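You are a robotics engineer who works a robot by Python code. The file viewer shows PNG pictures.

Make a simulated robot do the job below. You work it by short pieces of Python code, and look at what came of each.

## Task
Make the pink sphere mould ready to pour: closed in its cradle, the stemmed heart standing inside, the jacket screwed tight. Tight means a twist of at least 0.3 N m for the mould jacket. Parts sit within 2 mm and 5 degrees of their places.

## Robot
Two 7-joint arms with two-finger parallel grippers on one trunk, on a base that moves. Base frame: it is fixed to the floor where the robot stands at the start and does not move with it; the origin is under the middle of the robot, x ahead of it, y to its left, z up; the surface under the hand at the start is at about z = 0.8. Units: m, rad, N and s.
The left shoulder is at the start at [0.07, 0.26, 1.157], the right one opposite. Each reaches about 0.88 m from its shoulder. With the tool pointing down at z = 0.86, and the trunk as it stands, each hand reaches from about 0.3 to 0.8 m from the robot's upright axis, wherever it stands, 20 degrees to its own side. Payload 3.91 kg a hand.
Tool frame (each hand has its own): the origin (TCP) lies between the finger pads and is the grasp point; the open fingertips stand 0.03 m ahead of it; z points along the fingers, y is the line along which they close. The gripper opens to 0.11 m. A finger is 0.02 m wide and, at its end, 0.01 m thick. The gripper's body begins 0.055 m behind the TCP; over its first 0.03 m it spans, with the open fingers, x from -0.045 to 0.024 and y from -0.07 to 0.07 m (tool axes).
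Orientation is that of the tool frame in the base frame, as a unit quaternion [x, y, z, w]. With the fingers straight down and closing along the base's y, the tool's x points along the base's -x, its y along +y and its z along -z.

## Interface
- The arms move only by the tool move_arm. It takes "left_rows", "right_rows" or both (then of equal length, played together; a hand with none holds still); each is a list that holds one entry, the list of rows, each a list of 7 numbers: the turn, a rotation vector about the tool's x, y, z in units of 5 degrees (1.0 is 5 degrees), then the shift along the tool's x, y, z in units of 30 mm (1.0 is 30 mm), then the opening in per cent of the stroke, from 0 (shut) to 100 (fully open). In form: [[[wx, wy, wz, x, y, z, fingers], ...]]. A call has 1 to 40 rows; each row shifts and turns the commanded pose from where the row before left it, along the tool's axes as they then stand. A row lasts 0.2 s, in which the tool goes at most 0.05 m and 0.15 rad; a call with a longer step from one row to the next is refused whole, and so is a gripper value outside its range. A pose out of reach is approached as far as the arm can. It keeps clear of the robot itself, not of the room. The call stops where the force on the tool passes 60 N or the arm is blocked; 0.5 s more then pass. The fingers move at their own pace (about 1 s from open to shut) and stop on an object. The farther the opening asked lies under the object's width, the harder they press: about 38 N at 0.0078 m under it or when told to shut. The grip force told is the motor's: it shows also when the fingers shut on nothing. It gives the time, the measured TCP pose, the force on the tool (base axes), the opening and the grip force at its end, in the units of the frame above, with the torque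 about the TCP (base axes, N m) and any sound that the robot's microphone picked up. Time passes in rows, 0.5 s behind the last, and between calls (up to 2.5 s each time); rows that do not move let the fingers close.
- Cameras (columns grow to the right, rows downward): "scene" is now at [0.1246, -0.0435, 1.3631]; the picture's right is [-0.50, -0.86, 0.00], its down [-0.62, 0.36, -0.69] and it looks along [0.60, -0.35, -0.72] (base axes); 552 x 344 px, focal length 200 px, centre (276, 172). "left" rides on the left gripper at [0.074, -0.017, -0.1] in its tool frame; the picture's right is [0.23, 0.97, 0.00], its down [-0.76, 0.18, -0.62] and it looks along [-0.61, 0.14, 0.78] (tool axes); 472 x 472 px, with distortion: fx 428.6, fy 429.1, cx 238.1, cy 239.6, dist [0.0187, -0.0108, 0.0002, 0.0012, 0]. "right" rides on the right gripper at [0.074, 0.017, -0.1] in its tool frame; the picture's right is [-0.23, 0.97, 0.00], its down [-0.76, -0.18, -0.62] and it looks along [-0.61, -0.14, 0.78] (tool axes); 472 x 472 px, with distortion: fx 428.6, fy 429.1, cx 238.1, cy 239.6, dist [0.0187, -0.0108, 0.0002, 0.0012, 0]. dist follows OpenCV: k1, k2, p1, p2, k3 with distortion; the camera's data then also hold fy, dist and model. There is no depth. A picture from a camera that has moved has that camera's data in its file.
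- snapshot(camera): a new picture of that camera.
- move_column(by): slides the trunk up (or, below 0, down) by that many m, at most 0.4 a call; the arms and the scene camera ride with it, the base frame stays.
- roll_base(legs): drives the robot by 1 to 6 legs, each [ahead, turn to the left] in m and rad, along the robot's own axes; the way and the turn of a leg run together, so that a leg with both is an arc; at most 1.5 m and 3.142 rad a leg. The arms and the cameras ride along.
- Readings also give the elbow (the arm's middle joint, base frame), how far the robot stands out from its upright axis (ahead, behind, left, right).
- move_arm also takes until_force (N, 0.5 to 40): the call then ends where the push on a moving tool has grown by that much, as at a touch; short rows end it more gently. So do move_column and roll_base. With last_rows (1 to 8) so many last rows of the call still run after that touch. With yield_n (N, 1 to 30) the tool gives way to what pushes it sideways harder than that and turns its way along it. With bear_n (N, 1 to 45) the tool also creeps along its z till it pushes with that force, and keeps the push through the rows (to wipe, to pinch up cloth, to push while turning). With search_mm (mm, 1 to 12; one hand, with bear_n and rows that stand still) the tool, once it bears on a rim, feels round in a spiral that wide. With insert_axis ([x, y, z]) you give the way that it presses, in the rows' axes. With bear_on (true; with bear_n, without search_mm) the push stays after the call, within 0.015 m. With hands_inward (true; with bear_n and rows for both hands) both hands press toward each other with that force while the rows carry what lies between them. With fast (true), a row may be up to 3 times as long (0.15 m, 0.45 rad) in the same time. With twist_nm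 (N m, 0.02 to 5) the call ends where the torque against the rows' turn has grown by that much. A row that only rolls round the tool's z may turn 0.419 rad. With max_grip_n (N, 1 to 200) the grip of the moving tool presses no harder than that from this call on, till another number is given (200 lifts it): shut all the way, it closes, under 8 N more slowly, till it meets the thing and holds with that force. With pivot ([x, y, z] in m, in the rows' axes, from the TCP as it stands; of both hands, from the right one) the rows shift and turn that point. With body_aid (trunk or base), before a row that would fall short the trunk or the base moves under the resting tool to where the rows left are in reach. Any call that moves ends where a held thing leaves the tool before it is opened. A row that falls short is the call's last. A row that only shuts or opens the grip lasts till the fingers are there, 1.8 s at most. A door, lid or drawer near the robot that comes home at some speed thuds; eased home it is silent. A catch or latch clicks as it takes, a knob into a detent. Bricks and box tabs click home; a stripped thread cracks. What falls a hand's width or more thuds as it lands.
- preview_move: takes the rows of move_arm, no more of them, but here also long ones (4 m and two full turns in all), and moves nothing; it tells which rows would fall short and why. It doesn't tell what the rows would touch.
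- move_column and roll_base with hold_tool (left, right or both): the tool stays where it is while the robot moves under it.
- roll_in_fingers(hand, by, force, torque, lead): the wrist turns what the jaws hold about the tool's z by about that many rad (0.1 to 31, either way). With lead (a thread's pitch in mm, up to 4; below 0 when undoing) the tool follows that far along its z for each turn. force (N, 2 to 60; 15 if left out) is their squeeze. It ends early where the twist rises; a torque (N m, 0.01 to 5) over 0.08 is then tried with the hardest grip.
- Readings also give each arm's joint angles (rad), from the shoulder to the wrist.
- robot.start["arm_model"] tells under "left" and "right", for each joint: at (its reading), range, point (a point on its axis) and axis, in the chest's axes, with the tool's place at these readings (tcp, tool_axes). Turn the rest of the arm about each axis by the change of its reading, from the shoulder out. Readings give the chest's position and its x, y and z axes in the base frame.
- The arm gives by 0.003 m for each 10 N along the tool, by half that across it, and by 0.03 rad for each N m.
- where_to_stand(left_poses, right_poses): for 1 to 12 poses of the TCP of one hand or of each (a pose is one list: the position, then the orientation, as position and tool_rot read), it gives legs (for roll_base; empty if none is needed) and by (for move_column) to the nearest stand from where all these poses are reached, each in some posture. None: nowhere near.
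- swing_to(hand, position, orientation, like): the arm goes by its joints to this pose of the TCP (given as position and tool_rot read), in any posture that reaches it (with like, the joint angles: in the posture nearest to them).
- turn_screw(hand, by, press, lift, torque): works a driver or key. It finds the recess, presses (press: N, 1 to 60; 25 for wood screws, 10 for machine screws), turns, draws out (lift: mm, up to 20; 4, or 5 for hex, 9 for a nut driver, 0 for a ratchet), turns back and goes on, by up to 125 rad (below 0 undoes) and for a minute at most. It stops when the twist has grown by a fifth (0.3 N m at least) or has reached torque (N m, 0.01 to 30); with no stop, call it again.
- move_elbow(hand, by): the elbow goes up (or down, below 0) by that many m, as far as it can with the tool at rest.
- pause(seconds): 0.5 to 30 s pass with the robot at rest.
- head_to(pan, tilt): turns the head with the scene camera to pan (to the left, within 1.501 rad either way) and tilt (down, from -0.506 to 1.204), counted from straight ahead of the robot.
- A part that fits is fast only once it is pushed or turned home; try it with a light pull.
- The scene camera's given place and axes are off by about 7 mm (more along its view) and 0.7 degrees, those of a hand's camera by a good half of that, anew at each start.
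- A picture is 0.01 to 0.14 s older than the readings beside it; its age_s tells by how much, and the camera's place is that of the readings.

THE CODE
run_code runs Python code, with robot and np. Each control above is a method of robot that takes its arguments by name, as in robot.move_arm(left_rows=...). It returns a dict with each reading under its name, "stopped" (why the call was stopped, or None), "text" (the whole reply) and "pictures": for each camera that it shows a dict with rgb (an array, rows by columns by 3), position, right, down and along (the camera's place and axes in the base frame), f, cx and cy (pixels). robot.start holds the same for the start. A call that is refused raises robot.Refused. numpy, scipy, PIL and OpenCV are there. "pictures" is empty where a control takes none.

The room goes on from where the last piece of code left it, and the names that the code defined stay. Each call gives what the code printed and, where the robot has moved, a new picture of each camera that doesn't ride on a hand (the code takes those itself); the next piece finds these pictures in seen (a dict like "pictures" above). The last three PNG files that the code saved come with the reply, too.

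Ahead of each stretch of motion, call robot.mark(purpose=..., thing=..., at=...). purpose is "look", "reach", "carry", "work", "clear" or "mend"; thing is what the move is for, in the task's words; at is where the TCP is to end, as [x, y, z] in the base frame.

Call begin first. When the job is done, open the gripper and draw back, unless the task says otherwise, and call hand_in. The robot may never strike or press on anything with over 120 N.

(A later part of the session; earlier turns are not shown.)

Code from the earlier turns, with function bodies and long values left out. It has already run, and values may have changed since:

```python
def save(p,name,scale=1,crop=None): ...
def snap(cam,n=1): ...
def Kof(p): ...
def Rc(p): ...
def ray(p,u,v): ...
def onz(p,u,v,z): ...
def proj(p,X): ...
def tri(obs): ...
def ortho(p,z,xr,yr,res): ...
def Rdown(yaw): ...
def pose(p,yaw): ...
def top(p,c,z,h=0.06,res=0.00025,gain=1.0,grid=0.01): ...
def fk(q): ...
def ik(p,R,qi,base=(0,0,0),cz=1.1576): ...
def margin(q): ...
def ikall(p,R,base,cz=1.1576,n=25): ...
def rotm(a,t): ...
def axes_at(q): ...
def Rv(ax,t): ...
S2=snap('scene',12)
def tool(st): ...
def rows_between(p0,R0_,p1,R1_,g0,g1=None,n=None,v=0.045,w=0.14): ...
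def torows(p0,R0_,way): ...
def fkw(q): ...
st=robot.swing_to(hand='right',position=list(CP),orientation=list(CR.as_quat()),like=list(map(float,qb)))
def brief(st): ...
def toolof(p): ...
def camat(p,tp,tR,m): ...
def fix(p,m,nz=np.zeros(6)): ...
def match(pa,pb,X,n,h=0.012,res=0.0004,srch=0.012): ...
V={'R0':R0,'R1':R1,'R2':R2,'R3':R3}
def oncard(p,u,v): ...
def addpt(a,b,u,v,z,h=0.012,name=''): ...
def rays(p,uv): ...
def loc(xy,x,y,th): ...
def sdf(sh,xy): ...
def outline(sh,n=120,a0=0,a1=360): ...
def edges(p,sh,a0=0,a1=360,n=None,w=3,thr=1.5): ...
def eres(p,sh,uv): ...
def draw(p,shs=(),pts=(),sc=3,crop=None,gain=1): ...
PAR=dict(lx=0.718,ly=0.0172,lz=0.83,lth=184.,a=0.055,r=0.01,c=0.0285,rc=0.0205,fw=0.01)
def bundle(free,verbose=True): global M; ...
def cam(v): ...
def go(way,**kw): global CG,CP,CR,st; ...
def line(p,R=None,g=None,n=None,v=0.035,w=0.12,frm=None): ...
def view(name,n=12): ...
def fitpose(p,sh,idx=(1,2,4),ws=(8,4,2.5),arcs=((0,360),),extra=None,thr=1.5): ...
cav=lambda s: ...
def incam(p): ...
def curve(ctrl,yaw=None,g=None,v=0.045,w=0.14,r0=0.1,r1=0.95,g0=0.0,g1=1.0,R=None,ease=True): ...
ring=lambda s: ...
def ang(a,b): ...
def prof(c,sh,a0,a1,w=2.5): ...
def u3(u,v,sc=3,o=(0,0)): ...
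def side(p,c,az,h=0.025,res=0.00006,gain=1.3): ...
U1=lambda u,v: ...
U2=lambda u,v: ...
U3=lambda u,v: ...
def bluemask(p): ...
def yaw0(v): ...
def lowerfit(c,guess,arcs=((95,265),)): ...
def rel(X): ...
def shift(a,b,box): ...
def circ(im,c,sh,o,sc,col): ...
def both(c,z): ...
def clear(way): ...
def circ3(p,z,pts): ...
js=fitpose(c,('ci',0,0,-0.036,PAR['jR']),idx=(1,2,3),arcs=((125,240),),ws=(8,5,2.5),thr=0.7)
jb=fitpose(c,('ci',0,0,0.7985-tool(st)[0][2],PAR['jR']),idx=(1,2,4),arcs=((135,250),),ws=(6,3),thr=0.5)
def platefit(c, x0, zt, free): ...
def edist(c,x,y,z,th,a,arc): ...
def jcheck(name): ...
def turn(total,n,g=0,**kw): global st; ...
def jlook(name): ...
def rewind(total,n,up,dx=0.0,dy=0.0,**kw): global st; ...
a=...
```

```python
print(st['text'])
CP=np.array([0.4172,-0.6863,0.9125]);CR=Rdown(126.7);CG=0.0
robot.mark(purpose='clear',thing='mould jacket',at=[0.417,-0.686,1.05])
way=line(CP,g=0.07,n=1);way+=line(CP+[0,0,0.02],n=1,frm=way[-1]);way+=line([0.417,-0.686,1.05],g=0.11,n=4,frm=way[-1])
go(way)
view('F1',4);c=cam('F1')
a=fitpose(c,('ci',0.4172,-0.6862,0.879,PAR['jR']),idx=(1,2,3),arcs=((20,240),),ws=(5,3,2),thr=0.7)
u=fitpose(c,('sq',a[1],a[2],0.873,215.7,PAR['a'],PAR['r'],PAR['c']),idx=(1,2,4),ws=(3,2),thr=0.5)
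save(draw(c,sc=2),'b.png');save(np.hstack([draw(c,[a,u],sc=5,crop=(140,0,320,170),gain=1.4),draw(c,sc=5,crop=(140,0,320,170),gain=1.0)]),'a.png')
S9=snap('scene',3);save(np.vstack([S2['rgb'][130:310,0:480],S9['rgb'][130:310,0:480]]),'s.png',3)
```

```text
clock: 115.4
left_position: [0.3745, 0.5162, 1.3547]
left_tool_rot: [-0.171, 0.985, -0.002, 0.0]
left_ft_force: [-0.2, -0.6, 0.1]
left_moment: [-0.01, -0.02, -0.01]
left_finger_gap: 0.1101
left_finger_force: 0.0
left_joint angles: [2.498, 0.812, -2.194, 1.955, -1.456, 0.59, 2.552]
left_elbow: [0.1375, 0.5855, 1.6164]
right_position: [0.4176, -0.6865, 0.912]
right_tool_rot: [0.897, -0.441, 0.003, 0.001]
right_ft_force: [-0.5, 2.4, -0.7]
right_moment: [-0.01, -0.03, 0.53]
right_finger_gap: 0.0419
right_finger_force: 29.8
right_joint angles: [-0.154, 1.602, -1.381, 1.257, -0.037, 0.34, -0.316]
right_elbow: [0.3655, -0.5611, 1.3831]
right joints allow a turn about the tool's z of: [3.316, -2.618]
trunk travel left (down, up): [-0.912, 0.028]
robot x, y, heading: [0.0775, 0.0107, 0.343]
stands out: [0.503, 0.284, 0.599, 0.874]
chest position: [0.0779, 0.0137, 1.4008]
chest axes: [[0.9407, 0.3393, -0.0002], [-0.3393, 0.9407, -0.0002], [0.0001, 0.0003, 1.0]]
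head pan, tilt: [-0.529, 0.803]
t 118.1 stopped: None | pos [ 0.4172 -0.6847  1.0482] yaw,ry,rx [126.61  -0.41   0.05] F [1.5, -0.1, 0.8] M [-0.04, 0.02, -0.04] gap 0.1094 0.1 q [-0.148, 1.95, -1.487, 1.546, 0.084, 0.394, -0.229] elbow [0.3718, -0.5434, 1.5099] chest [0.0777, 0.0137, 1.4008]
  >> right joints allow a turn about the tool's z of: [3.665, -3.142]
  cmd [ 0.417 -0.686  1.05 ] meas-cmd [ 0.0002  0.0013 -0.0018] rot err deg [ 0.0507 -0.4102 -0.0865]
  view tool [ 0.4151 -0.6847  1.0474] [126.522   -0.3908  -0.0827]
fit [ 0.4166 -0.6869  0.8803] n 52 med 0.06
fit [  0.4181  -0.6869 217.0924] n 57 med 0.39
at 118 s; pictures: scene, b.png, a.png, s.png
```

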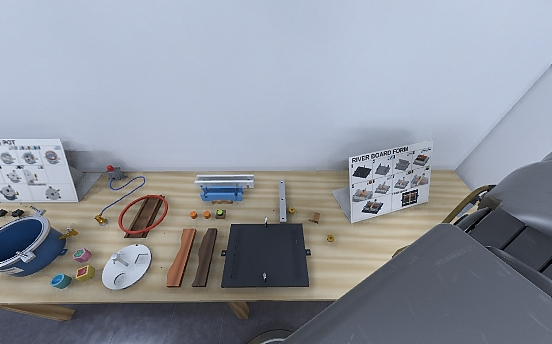

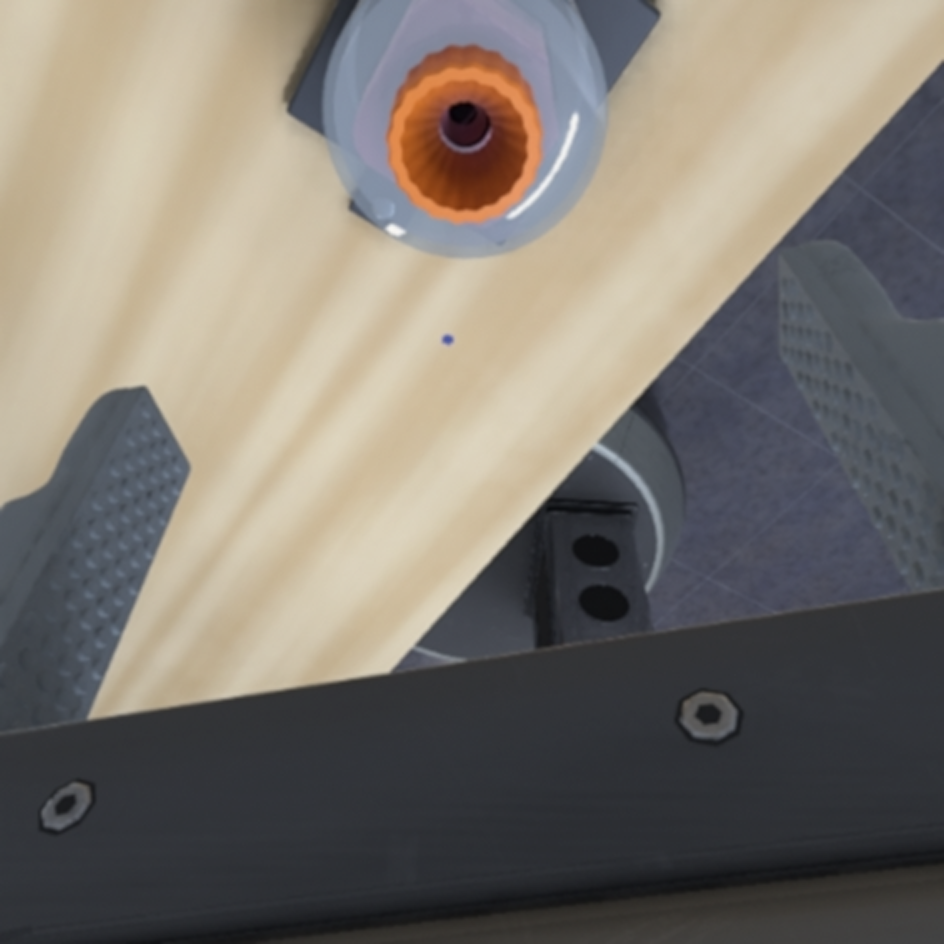

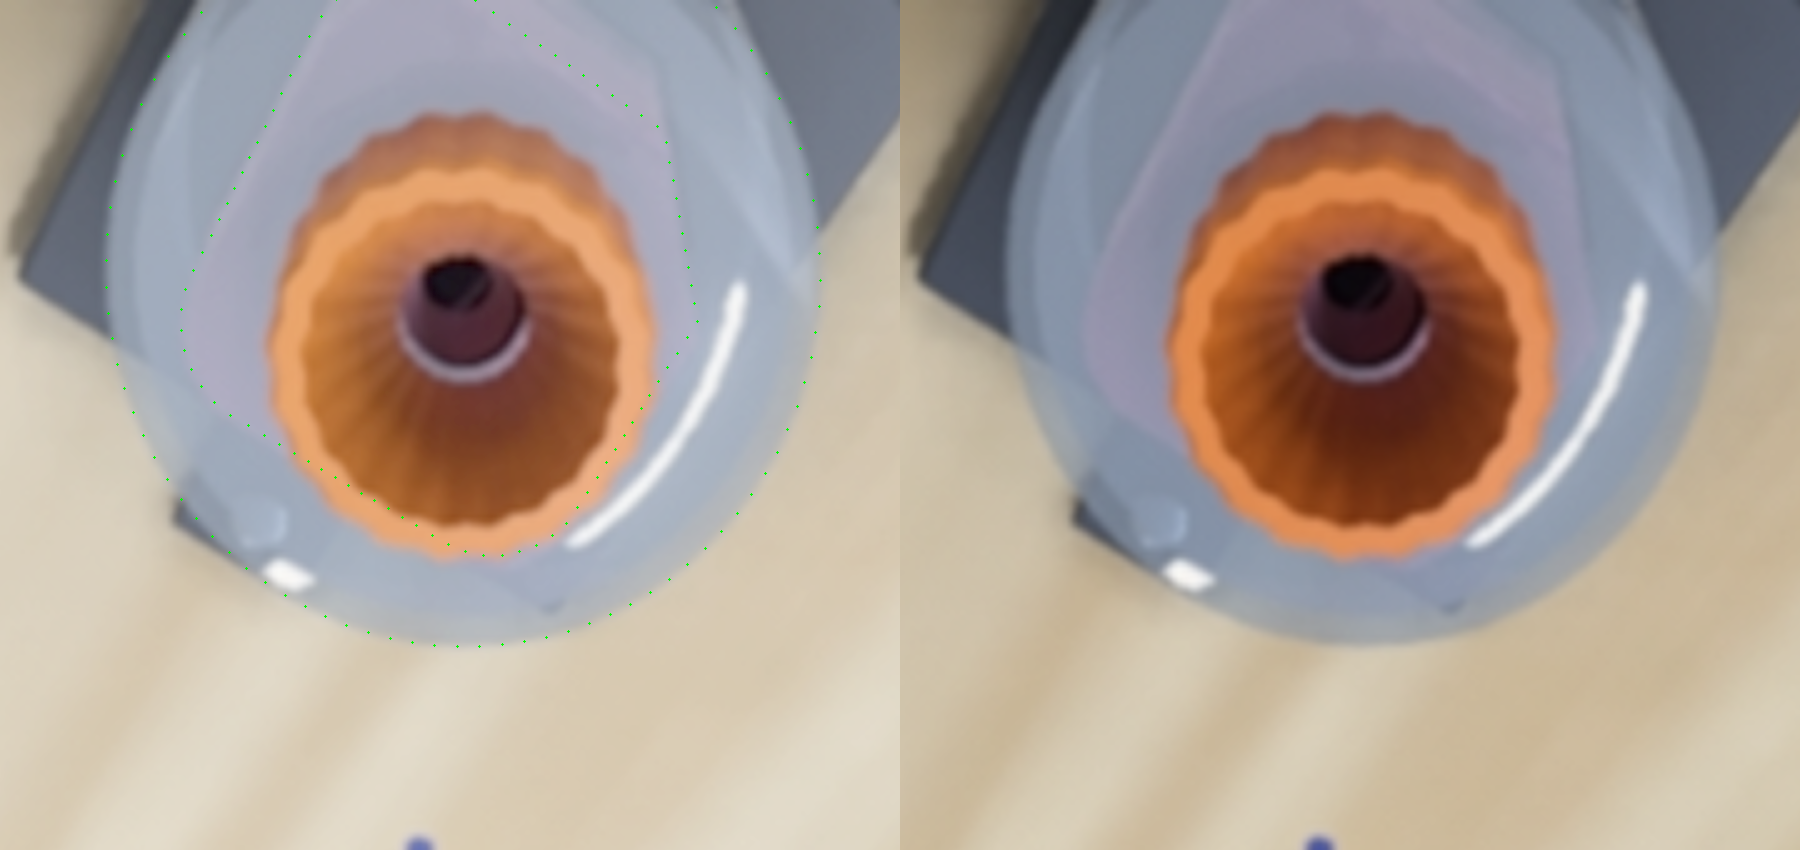

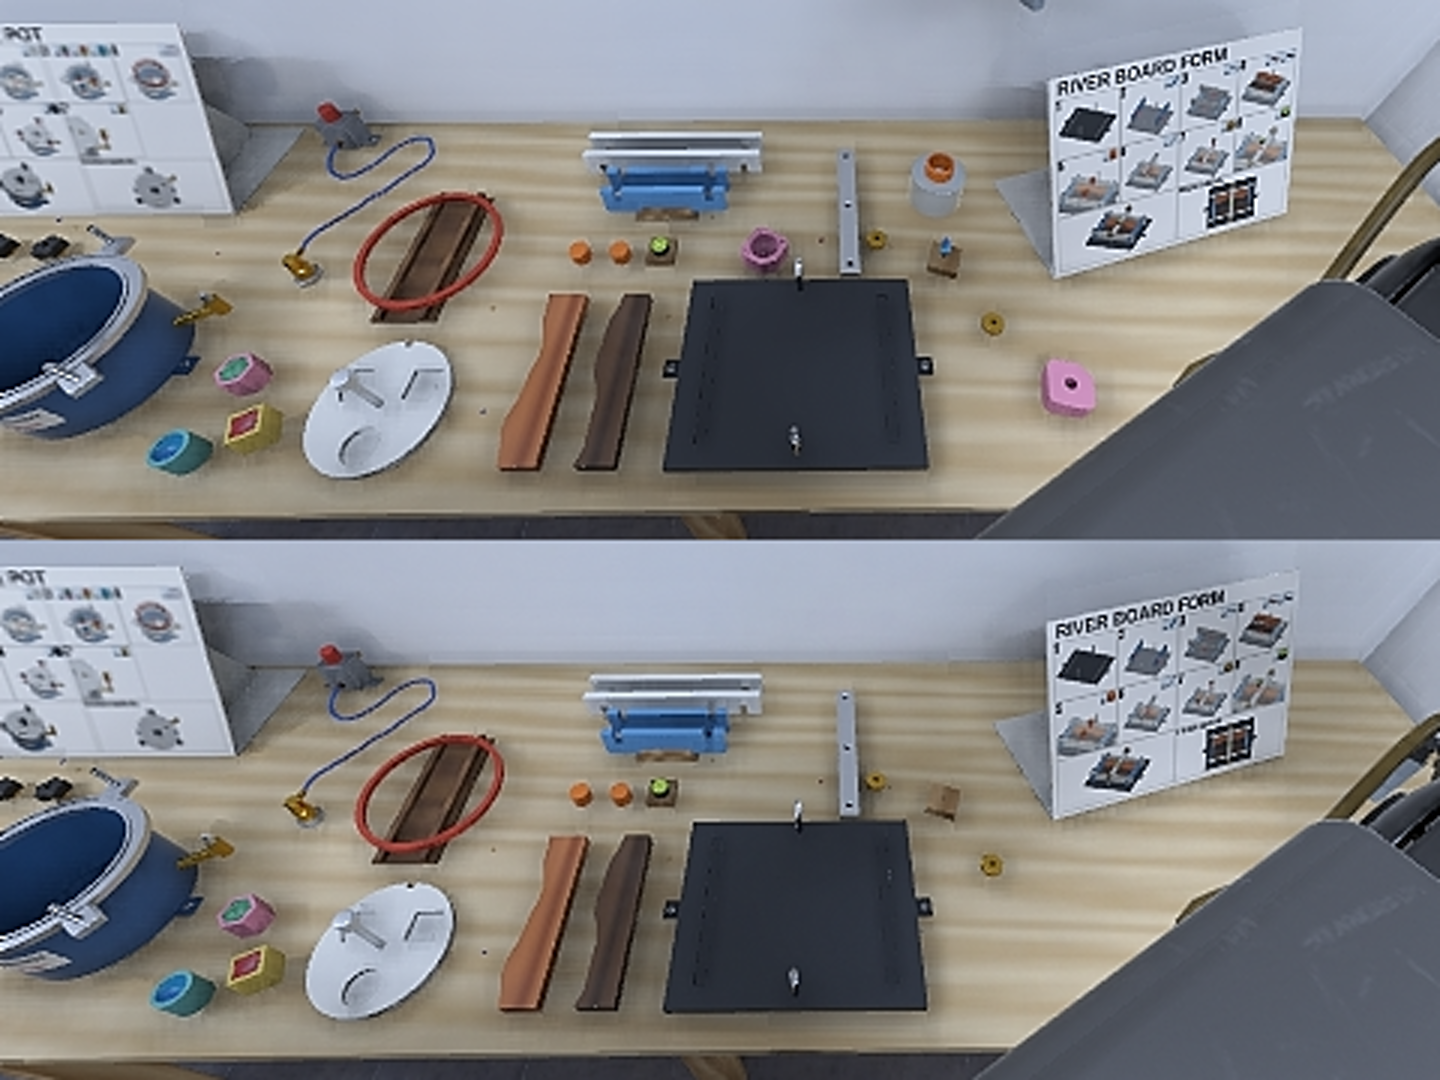

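```python
ps=np.mean([robot.snapshot(camera='right')['pictures']['right']['rgb'].astype(float) for i in range(20)],0)
im=np.clip(ps[44:82,214:252]*4,0,255).astype(np.uint8);save(im,'a.png',20)
print(ps[54:58,228:232].mean((0,1)),ps[66:70,230:236].mean((0,1)))
```

```text
[10.6844  6.8438 12.1531] [48.1521 19.9417 28.825 ]
at 118 s; pictures: a.png
```

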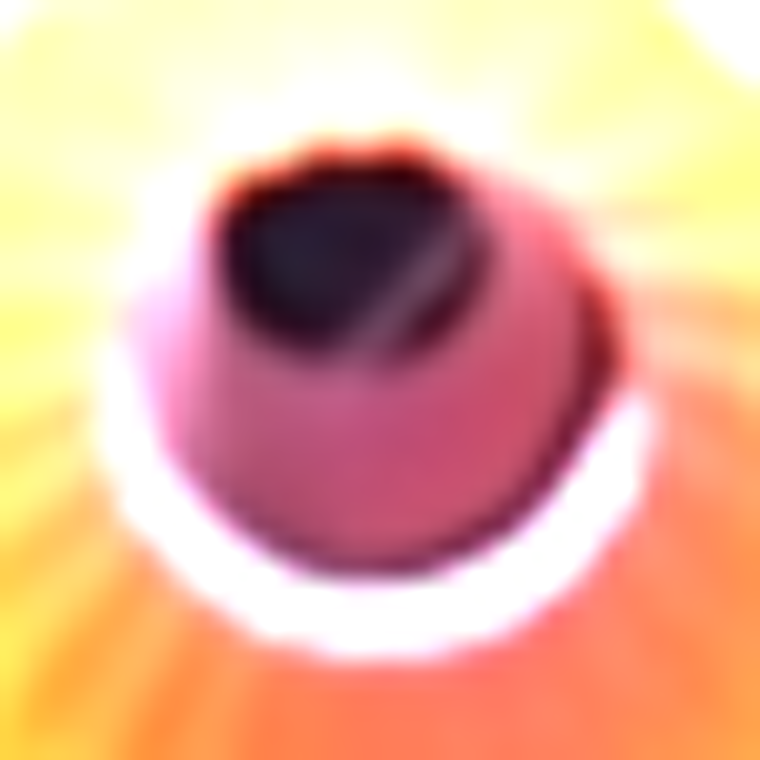

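Request:
hand_in()

```text
Handed in.
```

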